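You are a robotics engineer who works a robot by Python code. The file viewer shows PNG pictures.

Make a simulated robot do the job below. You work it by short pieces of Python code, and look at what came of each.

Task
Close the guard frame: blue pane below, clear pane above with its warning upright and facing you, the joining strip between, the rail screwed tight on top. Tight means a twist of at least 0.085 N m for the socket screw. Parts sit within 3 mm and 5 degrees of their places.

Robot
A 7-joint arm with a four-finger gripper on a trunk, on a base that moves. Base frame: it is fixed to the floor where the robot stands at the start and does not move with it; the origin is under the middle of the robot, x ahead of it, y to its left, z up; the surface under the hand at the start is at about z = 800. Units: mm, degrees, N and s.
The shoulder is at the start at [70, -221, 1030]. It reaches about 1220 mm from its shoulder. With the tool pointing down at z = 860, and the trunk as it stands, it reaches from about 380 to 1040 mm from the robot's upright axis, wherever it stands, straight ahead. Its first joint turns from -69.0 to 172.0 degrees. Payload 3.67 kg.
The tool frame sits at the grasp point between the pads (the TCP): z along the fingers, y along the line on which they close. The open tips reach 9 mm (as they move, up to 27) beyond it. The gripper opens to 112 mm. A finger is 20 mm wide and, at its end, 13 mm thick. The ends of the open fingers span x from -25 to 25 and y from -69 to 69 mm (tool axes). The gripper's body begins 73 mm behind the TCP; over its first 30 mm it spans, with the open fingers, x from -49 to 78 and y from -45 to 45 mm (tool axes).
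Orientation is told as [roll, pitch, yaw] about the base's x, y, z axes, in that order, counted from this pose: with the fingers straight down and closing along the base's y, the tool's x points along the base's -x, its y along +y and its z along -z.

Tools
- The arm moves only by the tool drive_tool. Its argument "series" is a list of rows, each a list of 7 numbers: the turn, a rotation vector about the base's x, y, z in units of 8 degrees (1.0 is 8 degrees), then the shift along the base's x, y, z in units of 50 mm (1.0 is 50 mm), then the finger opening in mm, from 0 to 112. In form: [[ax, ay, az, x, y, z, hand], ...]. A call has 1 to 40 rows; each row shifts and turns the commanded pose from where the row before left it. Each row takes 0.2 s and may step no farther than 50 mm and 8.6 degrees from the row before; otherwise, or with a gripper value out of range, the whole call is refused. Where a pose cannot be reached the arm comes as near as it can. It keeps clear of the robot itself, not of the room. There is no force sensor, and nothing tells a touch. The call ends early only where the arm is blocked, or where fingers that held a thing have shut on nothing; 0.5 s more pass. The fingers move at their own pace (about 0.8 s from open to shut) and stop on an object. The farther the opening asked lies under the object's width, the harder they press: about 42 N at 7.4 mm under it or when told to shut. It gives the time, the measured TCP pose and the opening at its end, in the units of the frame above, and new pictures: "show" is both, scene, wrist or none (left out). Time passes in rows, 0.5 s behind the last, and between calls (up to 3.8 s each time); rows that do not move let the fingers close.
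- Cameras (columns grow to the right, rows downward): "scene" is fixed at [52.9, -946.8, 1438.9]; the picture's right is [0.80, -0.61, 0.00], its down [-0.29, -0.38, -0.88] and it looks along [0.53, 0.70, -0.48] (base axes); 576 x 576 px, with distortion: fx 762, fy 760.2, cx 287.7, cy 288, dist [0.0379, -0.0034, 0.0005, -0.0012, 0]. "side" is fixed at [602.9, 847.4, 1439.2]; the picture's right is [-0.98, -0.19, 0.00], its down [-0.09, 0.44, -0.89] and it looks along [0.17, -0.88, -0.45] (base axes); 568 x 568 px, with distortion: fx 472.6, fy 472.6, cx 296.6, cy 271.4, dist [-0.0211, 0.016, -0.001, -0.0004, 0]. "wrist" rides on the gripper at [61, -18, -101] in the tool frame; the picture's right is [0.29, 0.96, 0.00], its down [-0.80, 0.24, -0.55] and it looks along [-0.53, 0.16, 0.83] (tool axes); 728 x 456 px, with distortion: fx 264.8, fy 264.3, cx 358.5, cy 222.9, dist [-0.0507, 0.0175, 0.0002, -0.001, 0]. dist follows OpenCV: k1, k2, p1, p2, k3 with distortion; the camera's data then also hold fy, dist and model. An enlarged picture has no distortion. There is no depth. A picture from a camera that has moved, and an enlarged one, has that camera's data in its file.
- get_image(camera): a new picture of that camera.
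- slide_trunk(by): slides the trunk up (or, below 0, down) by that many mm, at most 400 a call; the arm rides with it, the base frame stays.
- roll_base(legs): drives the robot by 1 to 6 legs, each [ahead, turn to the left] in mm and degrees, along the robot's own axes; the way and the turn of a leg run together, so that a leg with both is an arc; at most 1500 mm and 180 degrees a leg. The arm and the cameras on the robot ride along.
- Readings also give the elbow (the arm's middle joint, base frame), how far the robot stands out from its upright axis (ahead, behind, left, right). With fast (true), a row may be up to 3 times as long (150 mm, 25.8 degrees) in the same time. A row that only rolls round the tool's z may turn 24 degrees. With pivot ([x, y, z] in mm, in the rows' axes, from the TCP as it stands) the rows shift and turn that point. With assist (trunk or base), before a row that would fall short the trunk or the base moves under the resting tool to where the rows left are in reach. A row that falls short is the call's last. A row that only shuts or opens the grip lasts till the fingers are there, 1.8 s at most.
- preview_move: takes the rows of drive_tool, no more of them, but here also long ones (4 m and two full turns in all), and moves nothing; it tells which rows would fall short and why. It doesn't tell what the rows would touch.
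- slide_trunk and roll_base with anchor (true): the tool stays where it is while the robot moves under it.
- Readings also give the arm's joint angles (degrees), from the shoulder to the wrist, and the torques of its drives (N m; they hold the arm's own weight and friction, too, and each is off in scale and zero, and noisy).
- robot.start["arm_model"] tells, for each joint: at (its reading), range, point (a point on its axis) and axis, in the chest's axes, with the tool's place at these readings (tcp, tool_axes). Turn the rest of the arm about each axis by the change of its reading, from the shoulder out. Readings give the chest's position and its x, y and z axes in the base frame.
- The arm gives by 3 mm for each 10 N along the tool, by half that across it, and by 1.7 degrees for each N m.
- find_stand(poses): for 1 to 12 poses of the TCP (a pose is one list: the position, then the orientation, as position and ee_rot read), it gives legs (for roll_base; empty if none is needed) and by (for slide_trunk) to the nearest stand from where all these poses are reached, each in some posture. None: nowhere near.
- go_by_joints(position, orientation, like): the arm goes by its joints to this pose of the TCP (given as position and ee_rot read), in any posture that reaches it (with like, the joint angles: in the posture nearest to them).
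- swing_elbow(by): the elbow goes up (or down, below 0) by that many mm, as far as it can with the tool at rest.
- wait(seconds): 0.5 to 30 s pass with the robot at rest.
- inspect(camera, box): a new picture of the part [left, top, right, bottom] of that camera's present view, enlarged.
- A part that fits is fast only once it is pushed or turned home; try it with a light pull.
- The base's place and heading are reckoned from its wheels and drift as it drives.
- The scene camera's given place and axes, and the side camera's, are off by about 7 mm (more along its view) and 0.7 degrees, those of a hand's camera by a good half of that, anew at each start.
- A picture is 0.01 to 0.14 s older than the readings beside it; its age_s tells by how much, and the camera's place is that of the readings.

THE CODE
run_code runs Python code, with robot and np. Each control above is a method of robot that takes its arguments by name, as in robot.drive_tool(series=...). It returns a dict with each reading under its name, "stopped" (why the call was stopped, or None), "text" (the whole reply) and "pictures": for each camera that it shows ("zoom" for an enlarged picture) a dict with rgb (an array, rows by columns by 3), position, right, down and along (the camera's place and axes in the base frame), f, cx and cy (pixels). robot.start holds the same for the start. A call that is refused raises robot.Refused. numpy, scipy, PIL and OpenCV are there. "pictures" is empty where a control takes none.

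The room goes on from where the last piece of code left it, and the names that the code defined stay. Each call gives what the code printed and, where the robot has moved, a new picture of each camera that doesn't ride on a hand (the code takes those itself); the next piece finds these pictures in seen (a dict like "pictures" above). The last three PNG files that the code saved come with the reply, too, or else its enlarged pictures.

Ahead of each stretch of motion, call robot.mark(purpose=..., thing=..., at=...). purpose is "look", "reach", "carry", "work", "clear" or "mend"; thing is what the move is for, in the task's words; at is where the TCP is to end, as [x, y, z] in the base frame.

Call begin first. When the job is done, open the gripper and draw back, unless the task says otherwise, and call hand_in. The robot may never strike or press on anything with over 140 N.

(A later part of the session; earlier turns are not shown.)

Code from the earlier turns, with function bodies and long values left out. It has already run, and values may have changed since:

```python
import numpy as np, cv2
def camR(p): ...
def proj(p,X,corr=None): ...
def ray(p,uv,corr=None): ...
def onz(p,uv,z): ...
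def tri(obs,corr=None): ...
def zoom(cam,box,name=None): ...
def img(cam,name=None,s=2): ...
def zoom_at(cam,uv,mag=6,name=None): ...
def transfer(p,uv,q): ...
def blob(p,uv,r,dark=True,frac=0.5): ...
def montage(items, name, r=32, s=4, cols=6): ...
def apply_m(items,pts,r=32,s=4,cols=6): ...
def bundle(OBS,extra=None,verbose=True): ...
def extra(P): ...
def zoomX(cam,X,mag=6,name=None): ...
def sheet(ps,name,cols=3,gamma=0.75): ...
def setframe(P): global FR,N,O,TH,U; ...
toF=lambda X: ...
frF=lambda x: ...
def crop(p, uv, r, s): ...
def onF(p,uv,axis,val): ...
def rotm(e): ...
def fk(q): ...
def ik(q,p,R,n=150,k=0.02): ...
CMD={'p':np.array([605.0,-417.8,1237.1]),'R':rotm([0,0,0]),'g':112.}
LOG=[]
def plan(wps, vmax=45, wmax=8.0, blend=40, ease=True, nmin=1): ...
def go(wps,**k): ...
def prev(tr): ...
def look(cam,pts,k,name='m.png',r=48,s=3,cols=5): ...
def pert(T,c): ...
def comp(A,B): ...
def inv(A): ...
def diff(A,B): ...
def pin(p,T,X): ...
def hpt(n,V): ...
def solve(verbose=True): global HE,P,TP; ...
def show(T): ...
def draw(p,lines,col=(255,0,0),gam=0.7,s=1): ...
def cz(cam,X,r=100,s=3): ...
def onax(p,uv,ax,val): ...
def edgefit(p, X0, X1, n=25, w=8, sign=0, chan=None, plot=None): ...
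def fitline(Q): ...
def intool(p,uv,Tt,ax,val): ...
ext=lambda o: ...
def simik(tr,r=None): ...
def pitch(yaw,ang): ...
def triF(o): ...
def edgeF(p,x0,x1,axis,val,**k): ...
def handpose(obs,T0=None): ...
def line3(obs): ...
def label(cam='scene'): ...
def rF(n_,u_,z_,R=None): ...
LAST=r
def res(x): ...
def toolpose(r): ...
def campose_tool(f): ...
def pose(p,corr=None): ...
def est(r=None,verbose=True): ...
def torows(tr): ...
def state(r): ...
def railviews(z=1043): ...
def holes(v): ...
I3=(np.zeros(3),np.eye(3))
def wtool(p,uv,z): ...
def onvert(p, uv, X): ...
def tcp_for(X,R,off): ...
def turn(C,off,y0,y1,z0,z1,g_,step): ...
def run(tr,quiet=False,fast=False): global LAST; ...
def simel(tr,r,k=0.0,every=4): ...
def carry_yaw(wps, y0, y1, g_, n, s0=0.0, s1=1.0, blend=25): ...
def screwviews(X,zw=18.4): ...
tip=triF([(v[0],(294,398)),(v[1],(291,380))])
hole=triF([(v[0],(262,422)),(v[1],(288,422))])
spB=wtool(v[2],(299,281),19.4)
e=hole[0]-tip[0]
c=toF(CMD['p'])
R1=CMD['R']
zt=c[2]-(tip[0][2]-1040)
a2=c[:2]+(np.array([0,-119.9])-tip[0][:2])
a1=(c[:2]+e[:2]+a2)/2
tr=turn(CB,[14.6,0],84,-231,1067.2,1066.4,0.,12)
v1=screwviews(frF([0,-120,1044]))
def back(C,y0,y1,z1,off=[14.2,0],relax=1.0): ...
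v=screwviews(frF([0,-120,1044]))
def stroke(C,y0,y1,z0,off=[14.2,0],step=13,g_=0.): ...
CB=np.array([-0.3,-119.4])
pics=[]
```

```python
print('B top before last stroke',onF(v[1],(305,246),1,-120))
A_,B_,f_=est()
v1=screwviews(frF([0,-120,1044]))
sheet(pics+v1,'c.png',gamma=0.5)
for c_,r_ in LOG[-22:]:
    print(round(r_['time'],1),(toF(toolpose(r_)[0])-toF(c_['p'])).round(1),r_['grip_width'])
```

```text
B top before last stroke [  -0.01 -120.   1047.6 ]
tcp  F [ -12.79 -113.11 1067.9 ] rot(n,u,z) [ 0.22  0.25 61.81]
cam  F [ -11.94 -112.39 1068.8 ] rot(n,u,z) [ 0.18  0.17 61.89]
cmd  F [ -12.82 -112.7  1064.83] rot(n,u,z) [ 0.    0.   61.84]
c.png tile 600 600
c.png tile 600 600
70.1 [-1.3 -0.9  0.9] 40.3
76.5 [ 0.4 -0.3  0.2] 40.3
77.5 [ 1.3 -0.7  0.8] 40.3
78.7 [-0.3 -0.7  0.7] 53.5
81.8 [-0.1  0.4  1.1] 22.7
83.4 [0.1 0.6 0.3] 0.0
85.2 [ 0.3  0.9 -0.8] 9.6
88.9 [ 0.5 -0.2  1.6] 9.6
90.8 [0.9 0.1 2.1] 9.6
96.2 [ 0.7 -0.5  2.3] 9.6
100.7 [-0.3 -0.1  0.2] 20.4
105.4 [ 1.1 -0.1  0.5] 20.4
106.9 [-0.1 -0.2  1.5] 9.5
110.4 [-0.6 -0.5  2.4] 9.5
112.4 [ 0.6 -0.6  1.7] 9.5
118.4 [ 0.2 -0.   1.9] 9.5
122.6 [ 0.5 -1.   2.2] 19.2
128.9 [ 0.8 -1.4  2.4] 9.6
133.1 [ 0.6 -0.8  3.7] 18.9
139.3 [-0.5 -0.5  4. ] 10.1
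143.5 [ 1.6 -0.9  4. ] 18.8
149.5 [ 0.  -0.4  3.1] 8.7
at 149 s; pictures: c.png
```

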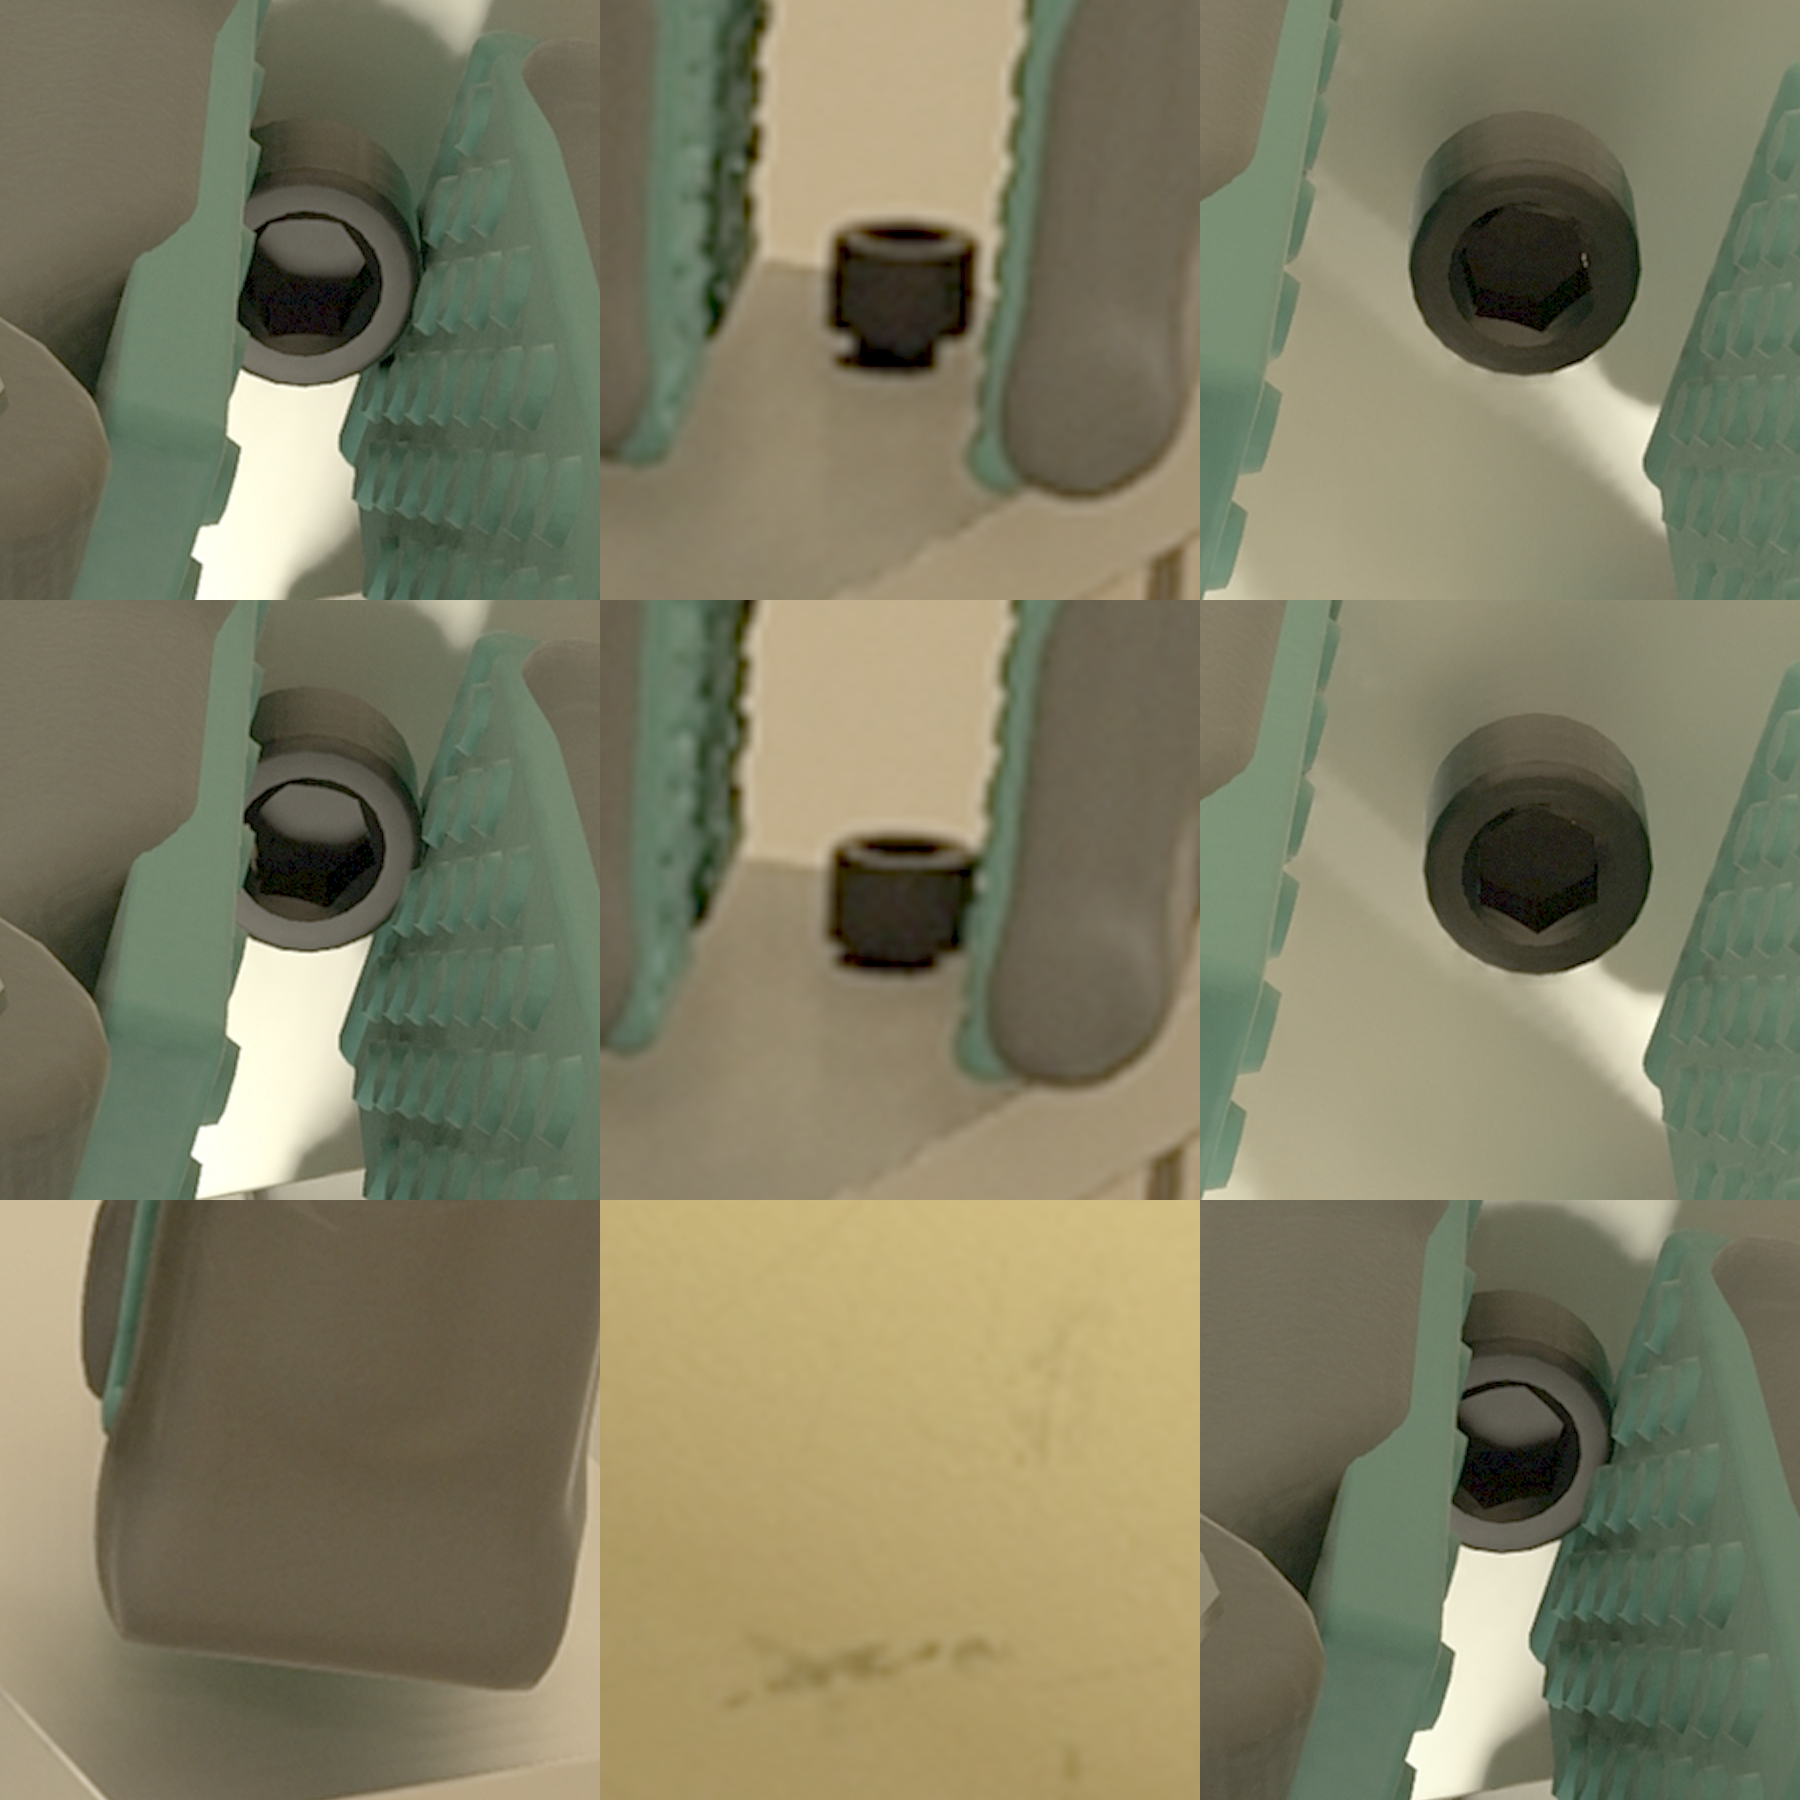

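```python
def sync(verbose=False):
    global A_,B_
    A_,B_,f_=est(verbose=verbose);CMD['p']=(A_[0]+B_[0])/2
sync()
CB=np.array([-0.3,-119.8])
back(CB,-231,78,1067.0,relax=0)
A_,B_,f_=est()
v=screwviews(frF([0,-120,1044]))
```

```text
t 153.7 F [  -2.5  -105.27 1068.7 ] grip 18.8 stopped None q [169.9, 18.4, -95.2, 103.9, 13.4, -59.3, -142.0] tq [6.2, -21.97, -1.65, -11.96, 0.13, 0.15, 0.13] chest [1.8, 0.1, 1029.2]
tcp  F [  -2.5  -105.27 1068.7 ] rot(n,u,z) [-0.21  0.08 11.11]
cam  F [   0.28 -105.14 1068.86] rot(n,u,z) [-0.11  0.09 11.05]
cmd  F [  -2.97 -105.85 1067.  ] rot(n,u,z) [ 0.    0.   10.84]
c.png tile 600 600
at 154 s; pictures: scene, side, c.png
```

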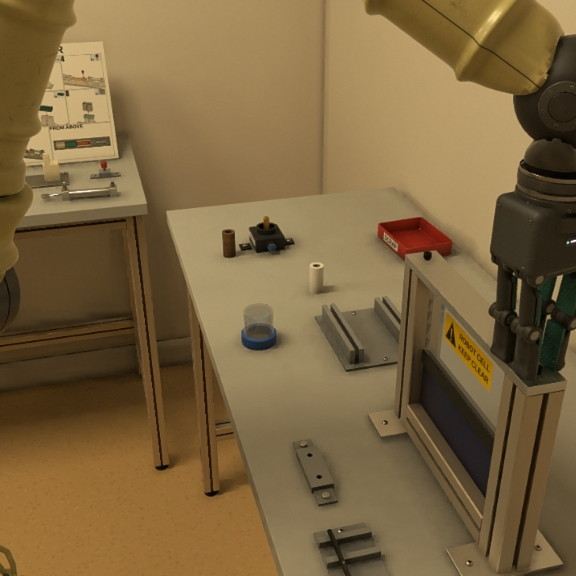

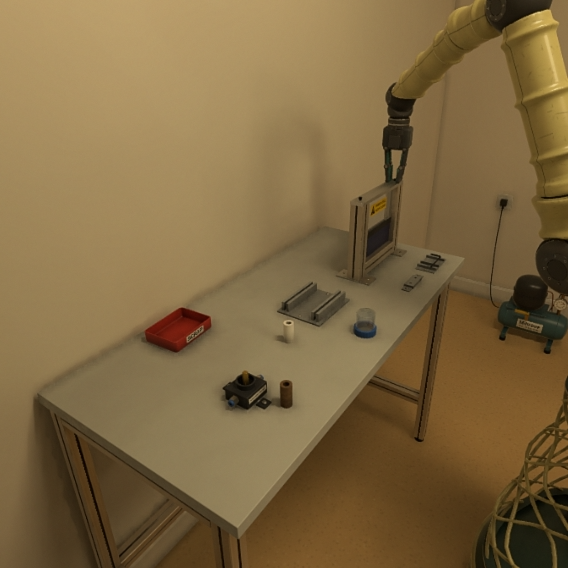

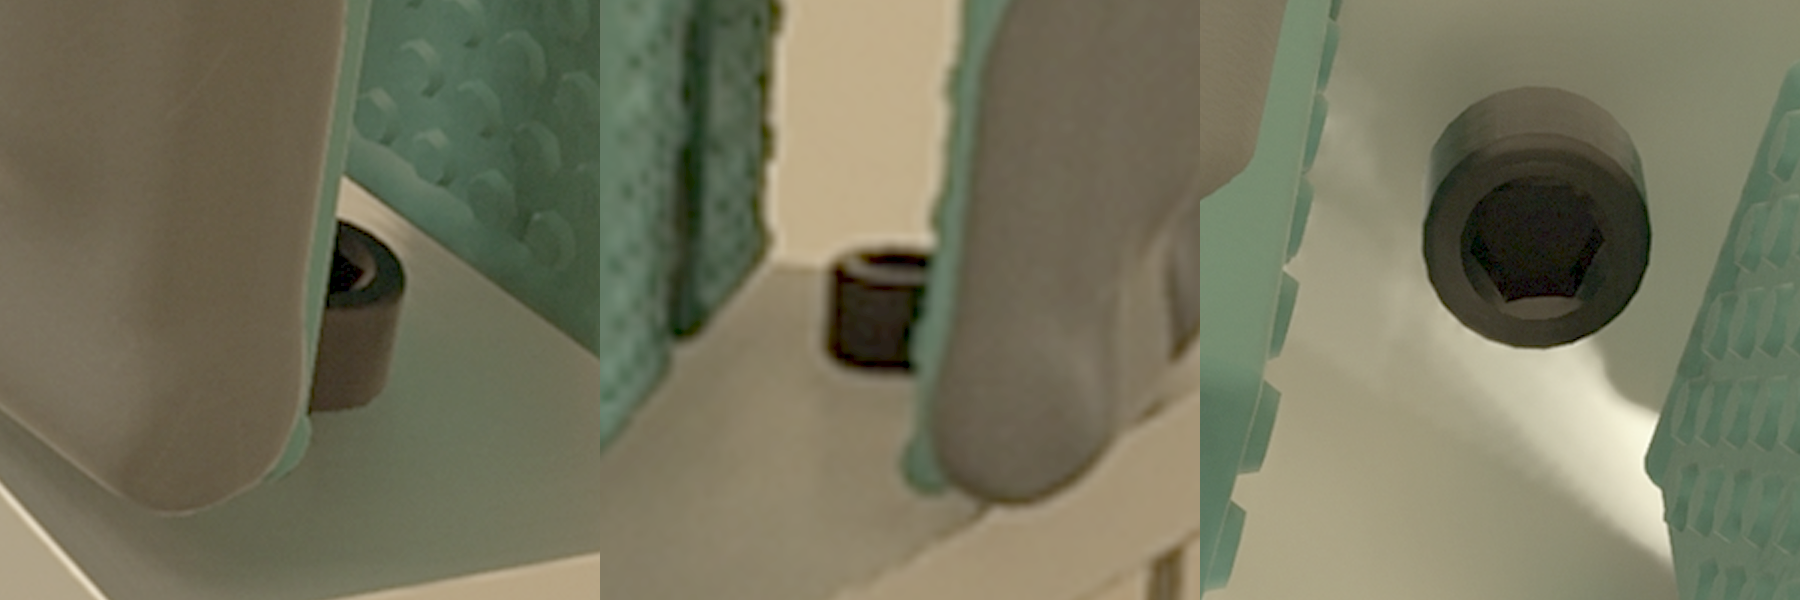

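```python
print('B top',onF(v[1],(302,259),1,-120))
q=wtool(v[2],(336,247),22.0);print(q)
CMD['p']=np.r_[tcp_for(frF([0,-120,0]),CMD['R'],q)[:2],1068.7]
print(toF(CMD['p']))
CB=np.array([0.,-120.])
tr=turn(CB,[14.2,0],78,72,1067.6,1066.9,19.,8)
run(tr)
A_,B_,f_=est()
v=screwviews(frF([0,-120,1044]))
```

```text
B top [   0.12 -120.   1046.72]
[15.24  1.26 22.  ]
[  -1.63 -104.8  1068.7 ]
t 154.5 F [  -1.15 -106.44 1067.4 ] grip 18.8 stopped None q [165.8, 19.1, -97.4, 103.8, 19.1, -60.5, -140.9] tq [7.98, -22.53, -2.35, -11.73, 0.26, -0.18, 0.04] chest [1.6, -0.0, 1029.0]
tcp  F [  -1.15 -106.44 1067.4 ] rot(n,u,z) [-0.    0.1   4.91]
cam  F [  -0.86 -108.16 1068.51] rot(n,u,z) [0.17 0.01 5.09]
cmd  F [  -1.2  -105.85 1066.9 ] rot(n,u,z) [0.   0.   4.84]
c.png tile 600 600
at 155 s; pictures: scene, side, c.png
```

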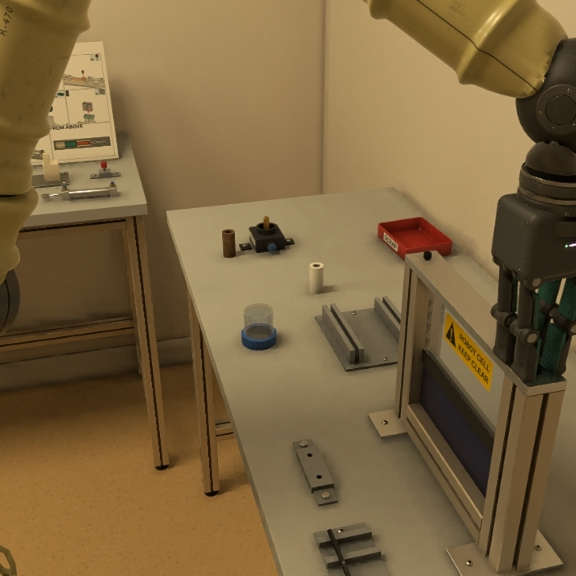

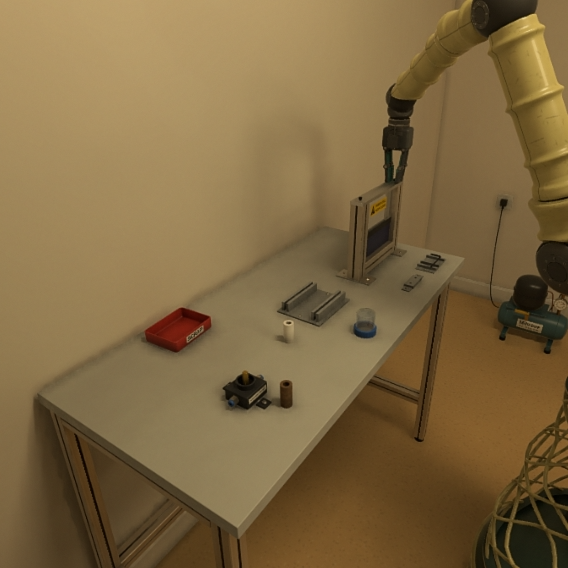

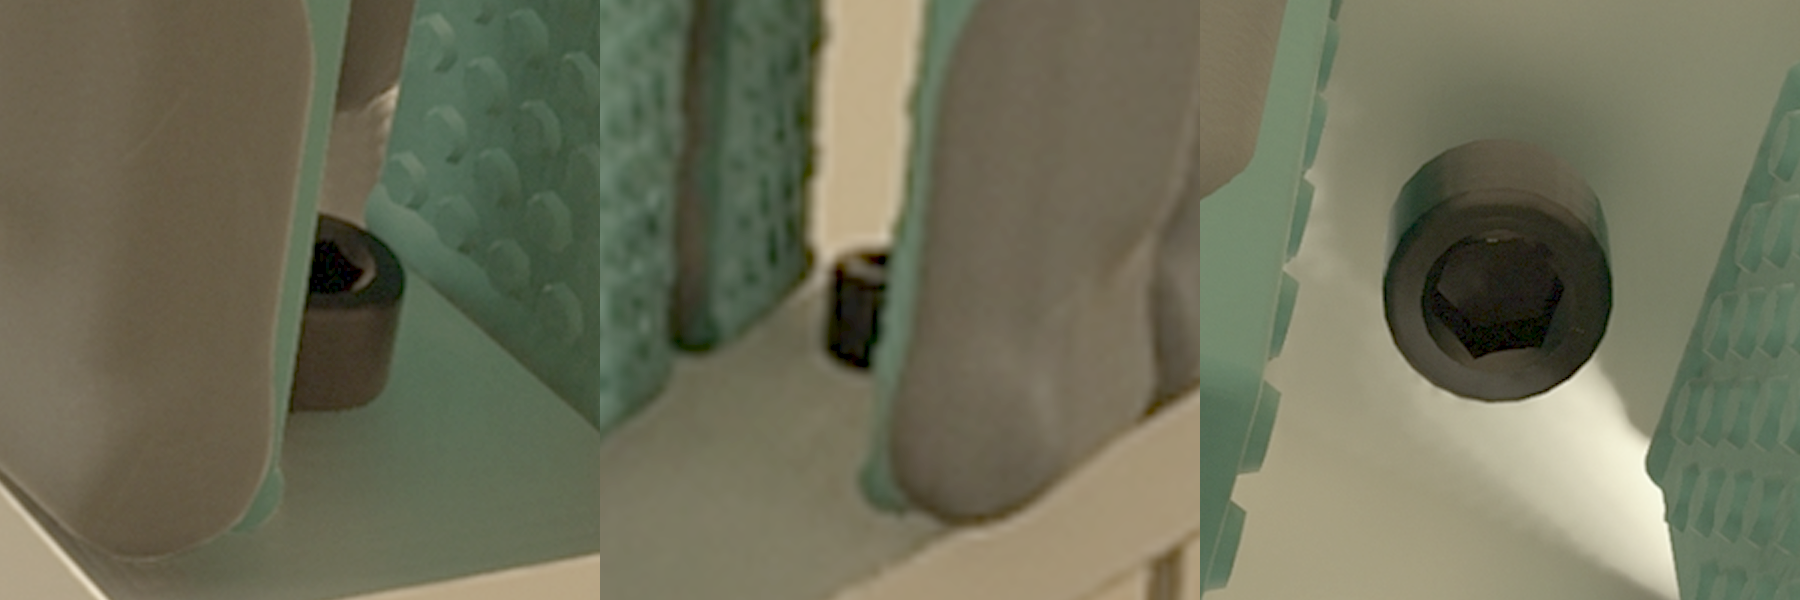

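```python
q=wtool(v[2],(298,300),21.0);print(q)
CMD['p']=np.r_[tcp_for(frF([0,-120,0]),CMD['R'],[q[0]*.5+14.2*.5,0])[:2],CMD['p'][2]];off=[q[0]*.5+7.1,0]
def wv(zw=21):
    f=img('wrist');f['T']=I3;z=zoom_at('wrist',proj(f,np.array([14,0,zw])));z['T']=I3
    return crop(z,proj(z,np.array([14,0,zw])),75,4)
pics=[wv()]
stroke(CB,72,-158,1066.9,off=off);pics.append(wv());YAW=-158
def more(C,d,off,dz=None):
    global YAW
    z=CMD['p'][2];r=run(turn(C,off,YAW,YAW-d,z,z-(d/360 if dz is None else dz),0.,8.4));YAW-=d;return r
for i in range(2):
    r=more(CB,30,off);pics.append(wv())
    if r['joint torques'][6]>0.35:break
A_,B_,f_=est()
sheet(pics,'c.png',cols=2,gamma=0.5)
```

```text
[12.9   0.28 21.  ]
t 159.3 F [  -8.52 -129.41 1066.6 ] grip 9.6 stopped None q [115.4, 36.9, -118.7, 103.3, 67.4, -97.2, 49.5] tq [25.49, -12.52, -12.75, -6.17, 0.82, 0.16, 0.21] chest [-0.1, 0.4, 1029.9]
t 160.8 F [ -13.05 -123.71 1068.6 ] grip 9.6 stopped None q [114.6, 36.3, -118.7, 104.3, 67.8, -97.4, 79.4] tq [24.55, -10.22, -11.32, -4.3, 0.02, 0.22, 0.03] chest [0.1, 0.6, 1030.2]
t 162.2 F [ -13.46 -117.5  1068.2 ] grip 9.6 stopped None q [116.3, 34.8, -118.1, 104.7, 66.3, -95.9, 109.9] tq [25.03, -10.95, -10.61, -5.08, 0.68, 0.26, 0.14] chest [0.0, 0.5, 1029.7]
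tcp  F [ -13.46 -117.5  1068.2 ] rot(n,u,z) [ 0.07 -0.09 75.31]
cam  F [ -12.74 -116.99 1068.38] rot(n,u,z) [-0.1  -0.23 75.24]
cmd  F [ -13.08 -116.46 1066.09] rot(n,u,z) [ 0.    0.   74.84]
c.png tile 600 600
at 162 s; pictures: scene, side, c.png
```

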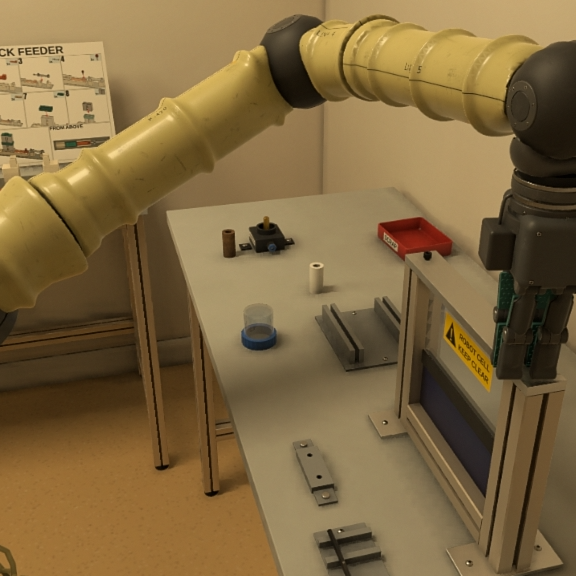

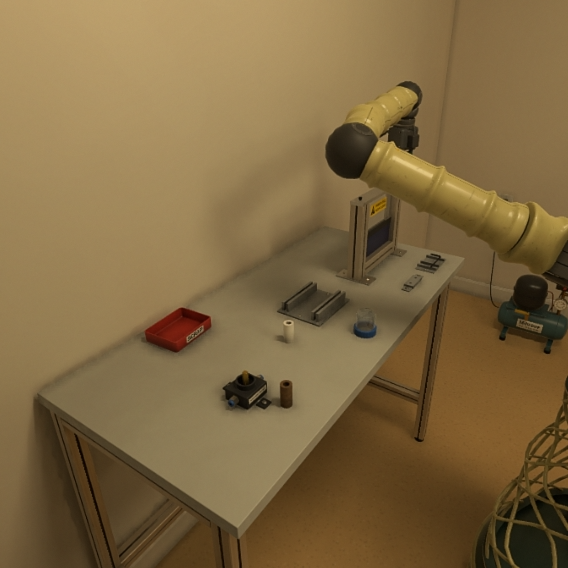

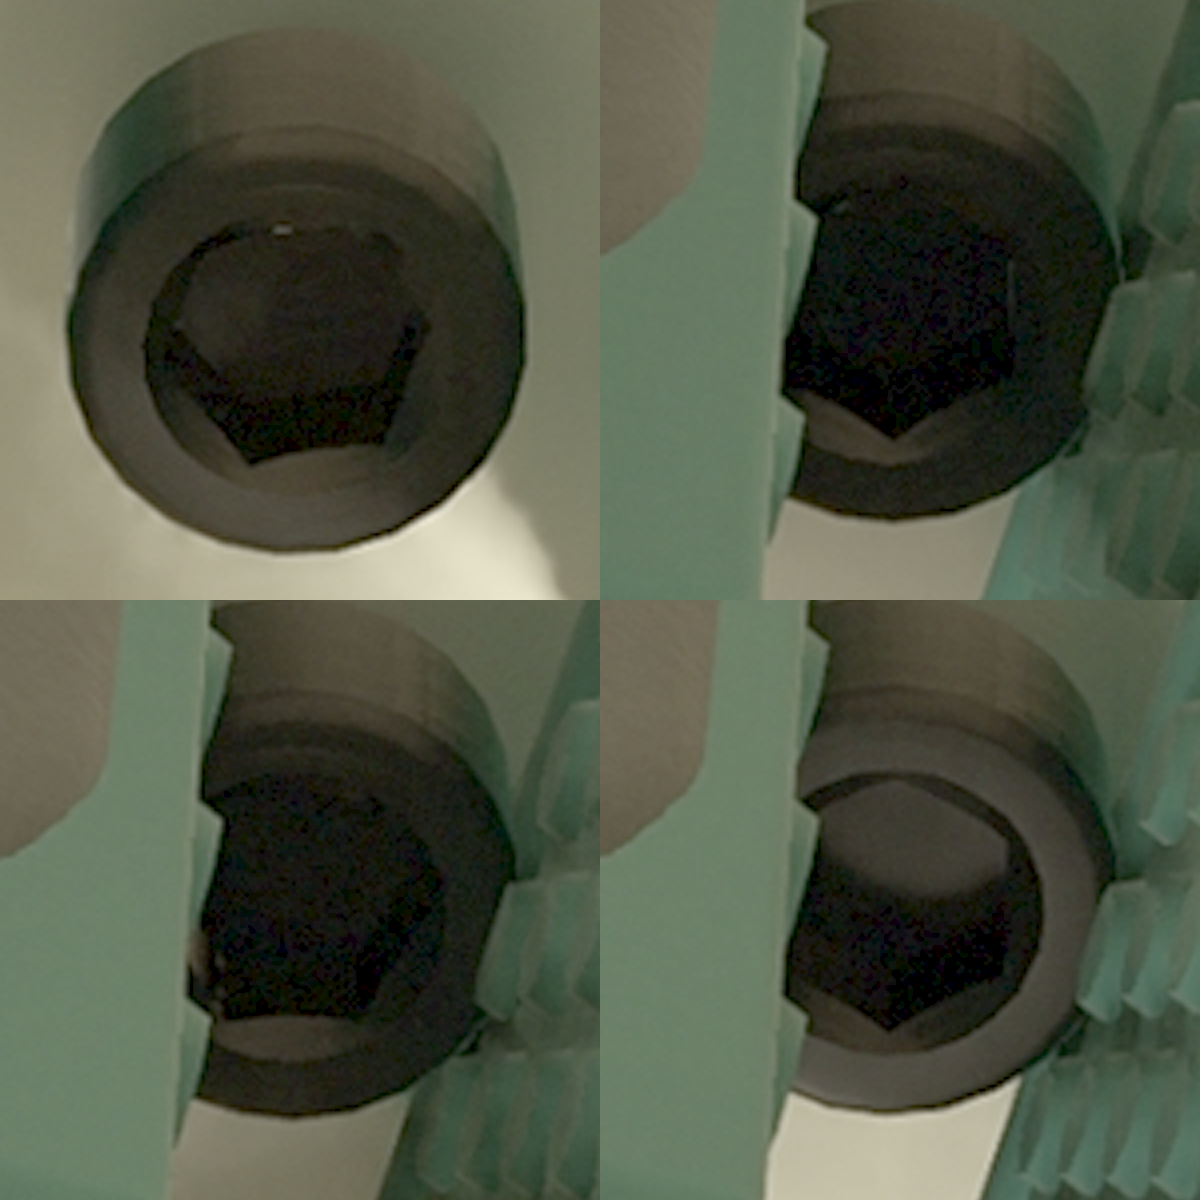

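```python
r0=LAST;p0=CMD['p'].copy();R1=CMD['R']
def wrench(ra,rb):
    q=np.array(rb['joint angles']);p,R,J,ps=fk(q);J=J.copy();J[:3]*=0.5
    dt=np.array(rb['joint torques'])-np.array(ra['joint torques']);W=1/np.array([1.2,1.2,.8,.8,.2,.2,.1])
    return np.linalg.lstsq((J[:3].T)*W[:,None],dt*W,rcond=None)[0]
pics=[wv()];sc0=cz('scene',frF([0,-120,1044]),100,3)
r1=run([(p0+[0,0,z],R1,0.) for z in(2,4,6,8,9.5)]);pics.append(wv());sc1=cz('scene',frF([0,-120,1044]),100,3)
A_,B_,f_=est()
print('force change',wrench(r0,r1))
sheet(pics+[sc0,sc1],'c.png',cols=2,gamma=0.5)
```

```text
t 163.3 F [ -13.01 -117.53 1068.5 ] grip 9.6 stopped None q [116.4, 34.7, -118.4, 104.5, 65.4, -96.3, 110.1] tq [25.8, -15.77, -16.68, -9.78, 1.66, 0.81, 0.16] chest [3.9, -3.4, 1029.4]
tcp  F [ -13.01 -117.53 1068.5 ] rot(n,u,z) [ 0.7   0.67 74.91]
cam  F [ -13.   -116.49 1069.27] rot(n,u,z) [ 0.77  0.43 75.08]
cmd  F [ -13.08 -116.46 1075.59] rot(n,u,z) [ 0.    0.   74.84]
force change [ 0.66 -5.21 14.13]
c.png tile 600 600
at 163 s; pictures: scene, side, c.png
```

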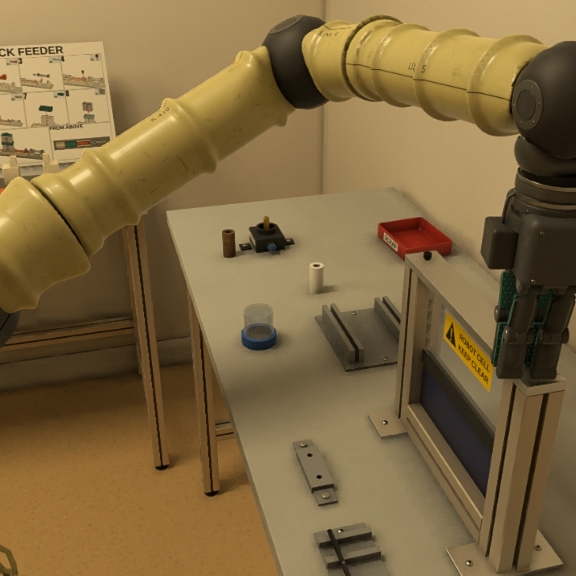

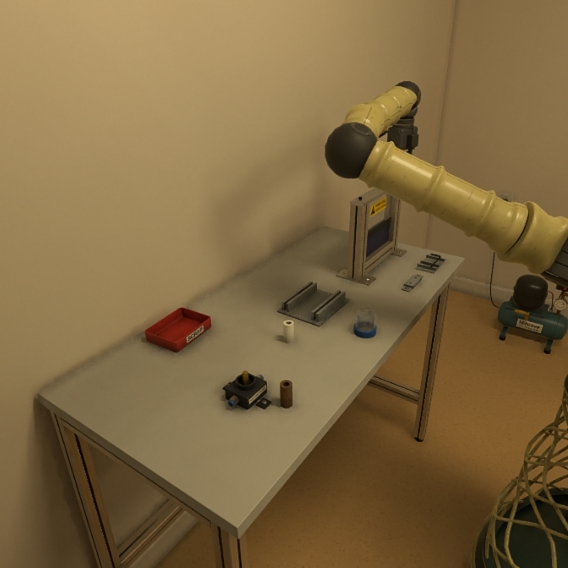

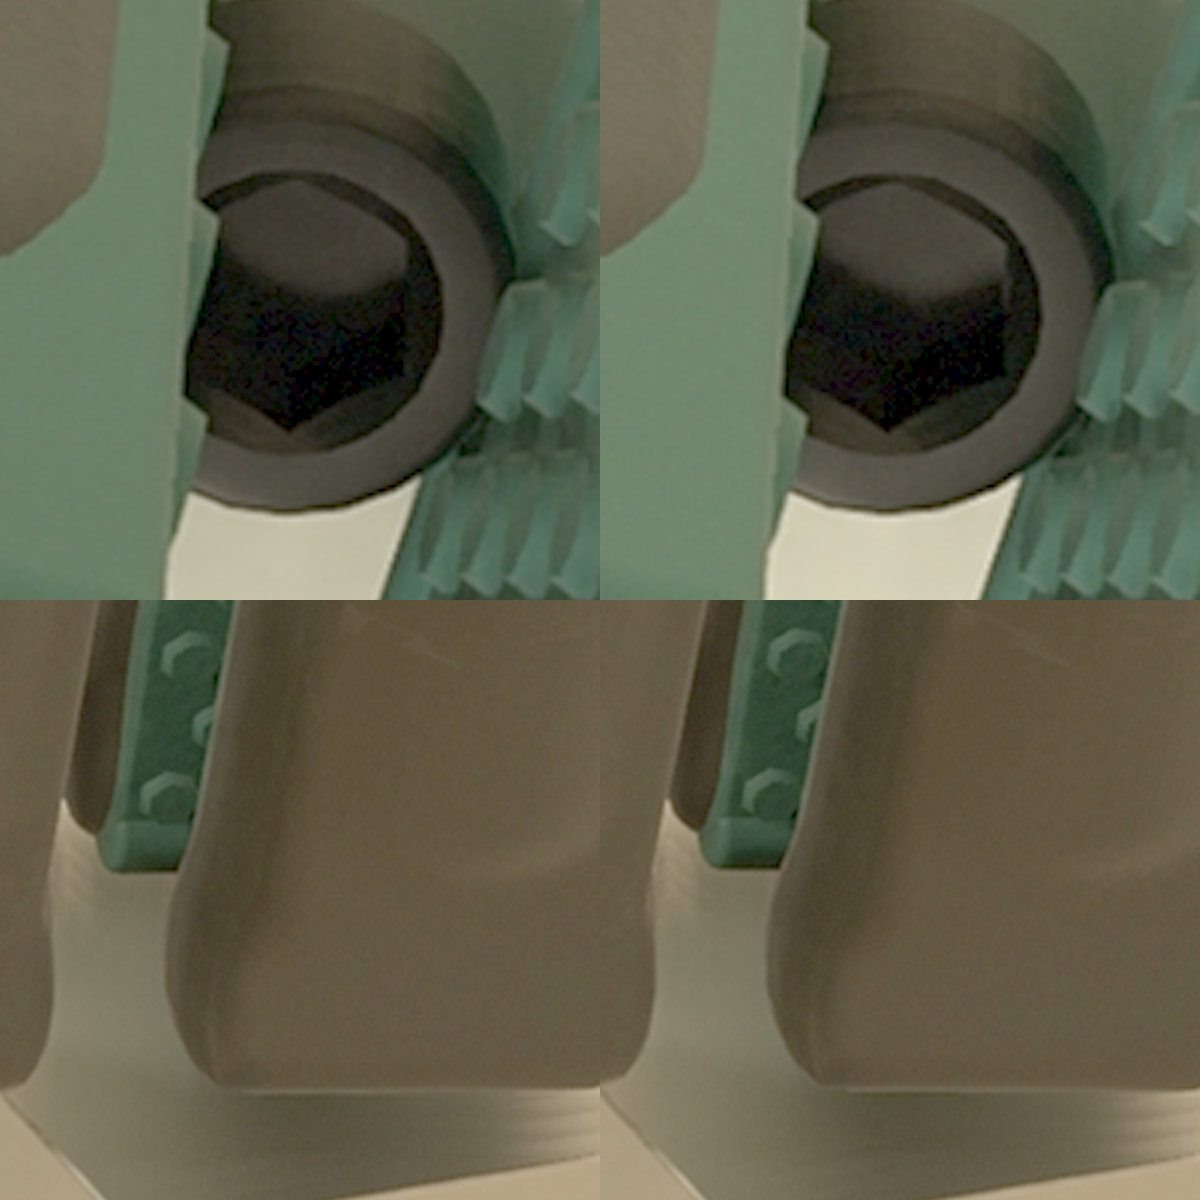

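```python
r2=run([(p0+[0,0,z],R1,0.) for z in(11.5,13.5,15.5,17)]);pics=[pics[1],wv()];sc2=cz('scene',frF([0,-120,1044]),100,3)
A_,B_,f_=est()
print('force change',wrench(r0,r2))
sheet(pics+[sc1,sc2],'c.png',cols=2,gamma=0.5)
```

```text
t 165.4 F [ -15.33 -116.11 1083.6 ] grip 0.3 stopped None q [117.2, 34.4, -119.8, 104.0, 65.1, -96.7, 110.3] tq [23.74, -11.82, -10.27, -5.36, 0.15, 0.2, 0.12] chest [1.6, -0.1, 1029.1]
tcp  F [ -15.33 -116.11 1083.6 ] rot(n,u,z) [-0.22  0.1  75.11]
cam  F [ -16.3  -115.6  1085.72] rot(n,u,z) [-0.22  0.03 75.  ]
cmd  F [ -13.08 -116.46 1083.09] rot(n,u,z) [ 0.    0.   74.84]
force change [-0.38  1.69  0.36]
c.png tile 600 600
at 165 s; pictures: scene, side, c.png
```

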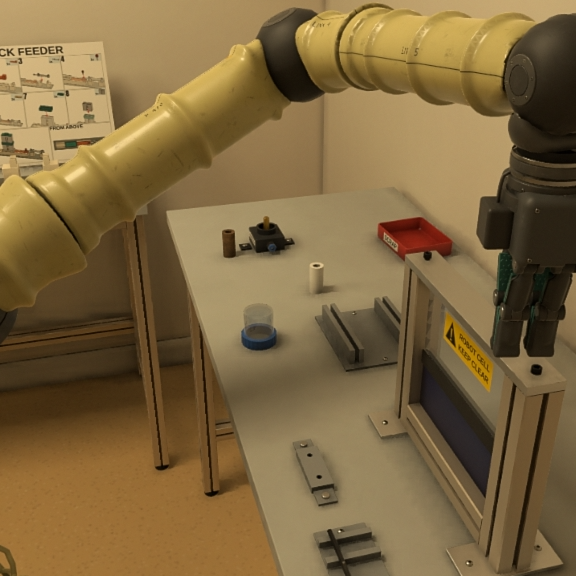

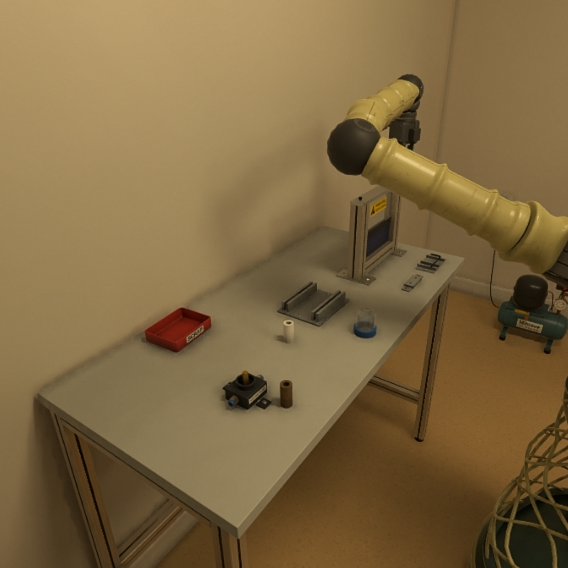

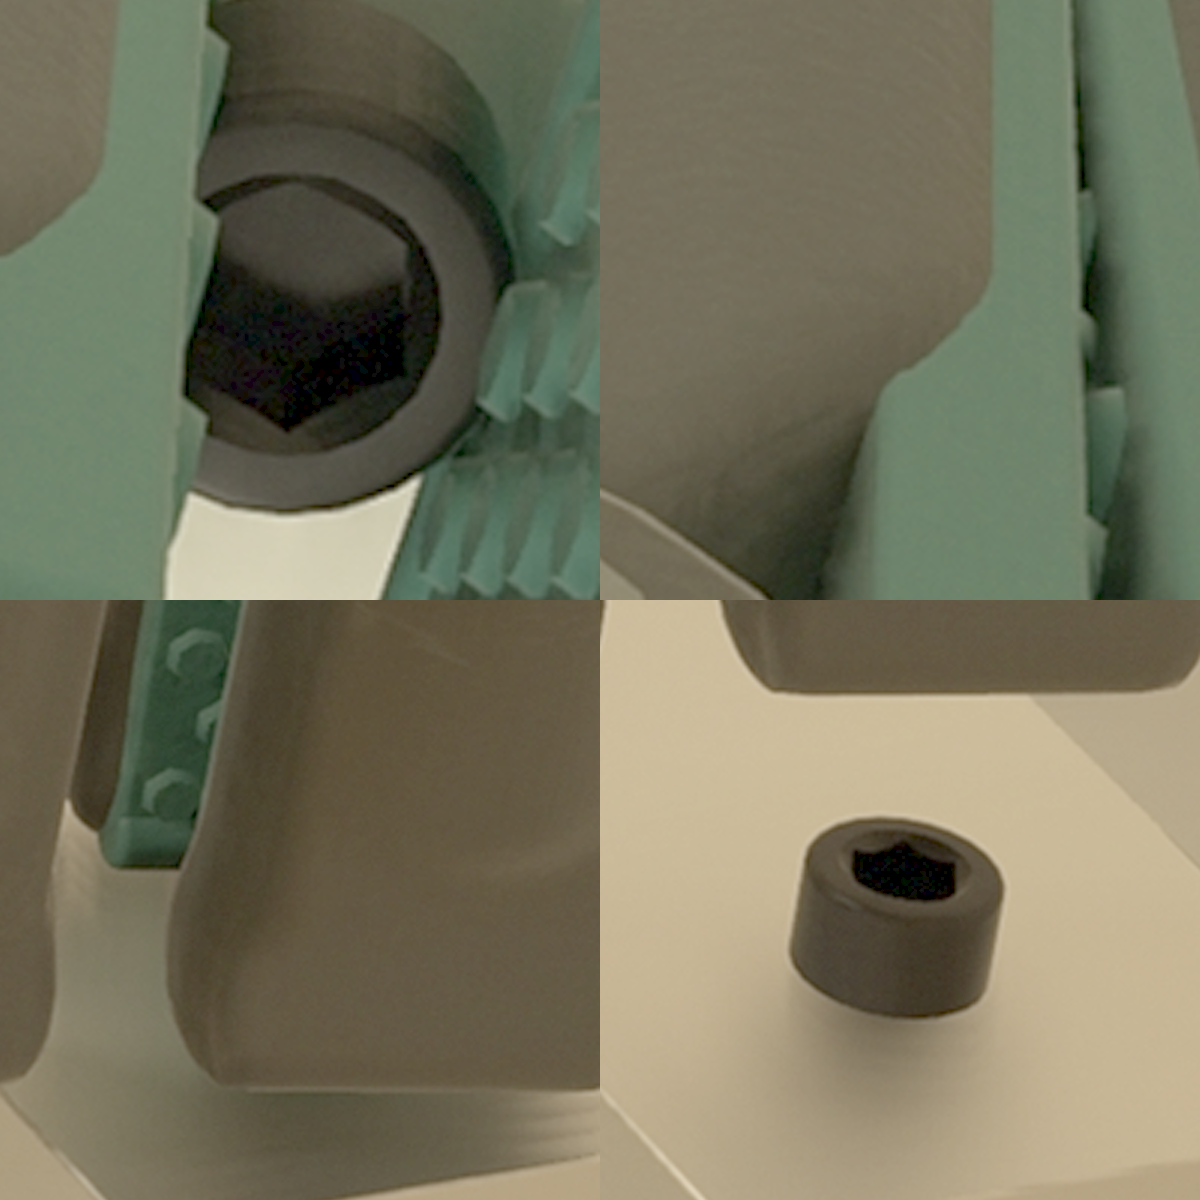

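```python
Bref=sc2
topB=onvert(sc2,(304,266),frF([0,-120,0]));print('B top',topB[2])
for uv in [(253,251),(304,241),(353,263)]:
    q=onF(sc2,uv,2,topB[2]-0.3)-[0,-120,0];print(np.hypot(*q[:2]),np.degrees(np.arctan2(q[1],q[0]))%60)
kz=[cz('side',frF([-160,-95,812]),100,3),cz('side',frF([-170,-50,814]),25,12),cz('scene',frF([-168,-55,814]),75,4)];sheet(kz,'d.png',gamma=0.5)
sync()
CA=np.array([0.,120.]);pA=tcp_for(frF([0,120,1067.5]),rotm([0,0,85]),[14,0])
robot.mark(purpose='reach',thing='first socket screw',at=pA.tolist())
tr=carry_yaw([pA+[0,0,18],pA],-218,85,19.,17,0.0,0.93,blend=8);tr.append(tr[-1])
prev(tr);run(tr,fast=True)
A_,B_,f_=est()
v=screwviews(frF([0,120,1044]))
```

```text
B top 1046.0586272232708
2.804128252890607 4.2886426012074
2.788735261757426 0.32310858298775713
2.7213762248572753 0.2185265862603679
d.png tile 600 600
every row is in reach
t 169.8 F [   0.95  131.92 1067.2 ] grip 18.9 stopped None q [163.7, 6.0, -75.0, 114.0, 16.8, -57.2, -130.9] tq [20.63, -14.38, -1.71, -11.21, 0.24, 0.12, 0.11] chest [1.6, 0.1, 1029.0]
tcp  F [   0.95  131.92 1067.2 ] rot(n,u,z) [-0.13  0.18 18.01]
cam  F [  -1.35  132.86 1066.93] rot(n,u,z) [-0.15  0.1  18.02]
cmd  F [  -4.29  133.33 1067.5 ] rot(n,u,z) [ 0.    0.   17.84]
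c.png tile 600 600
at 170 s; pictures: scene, side, d.png, c.png
```

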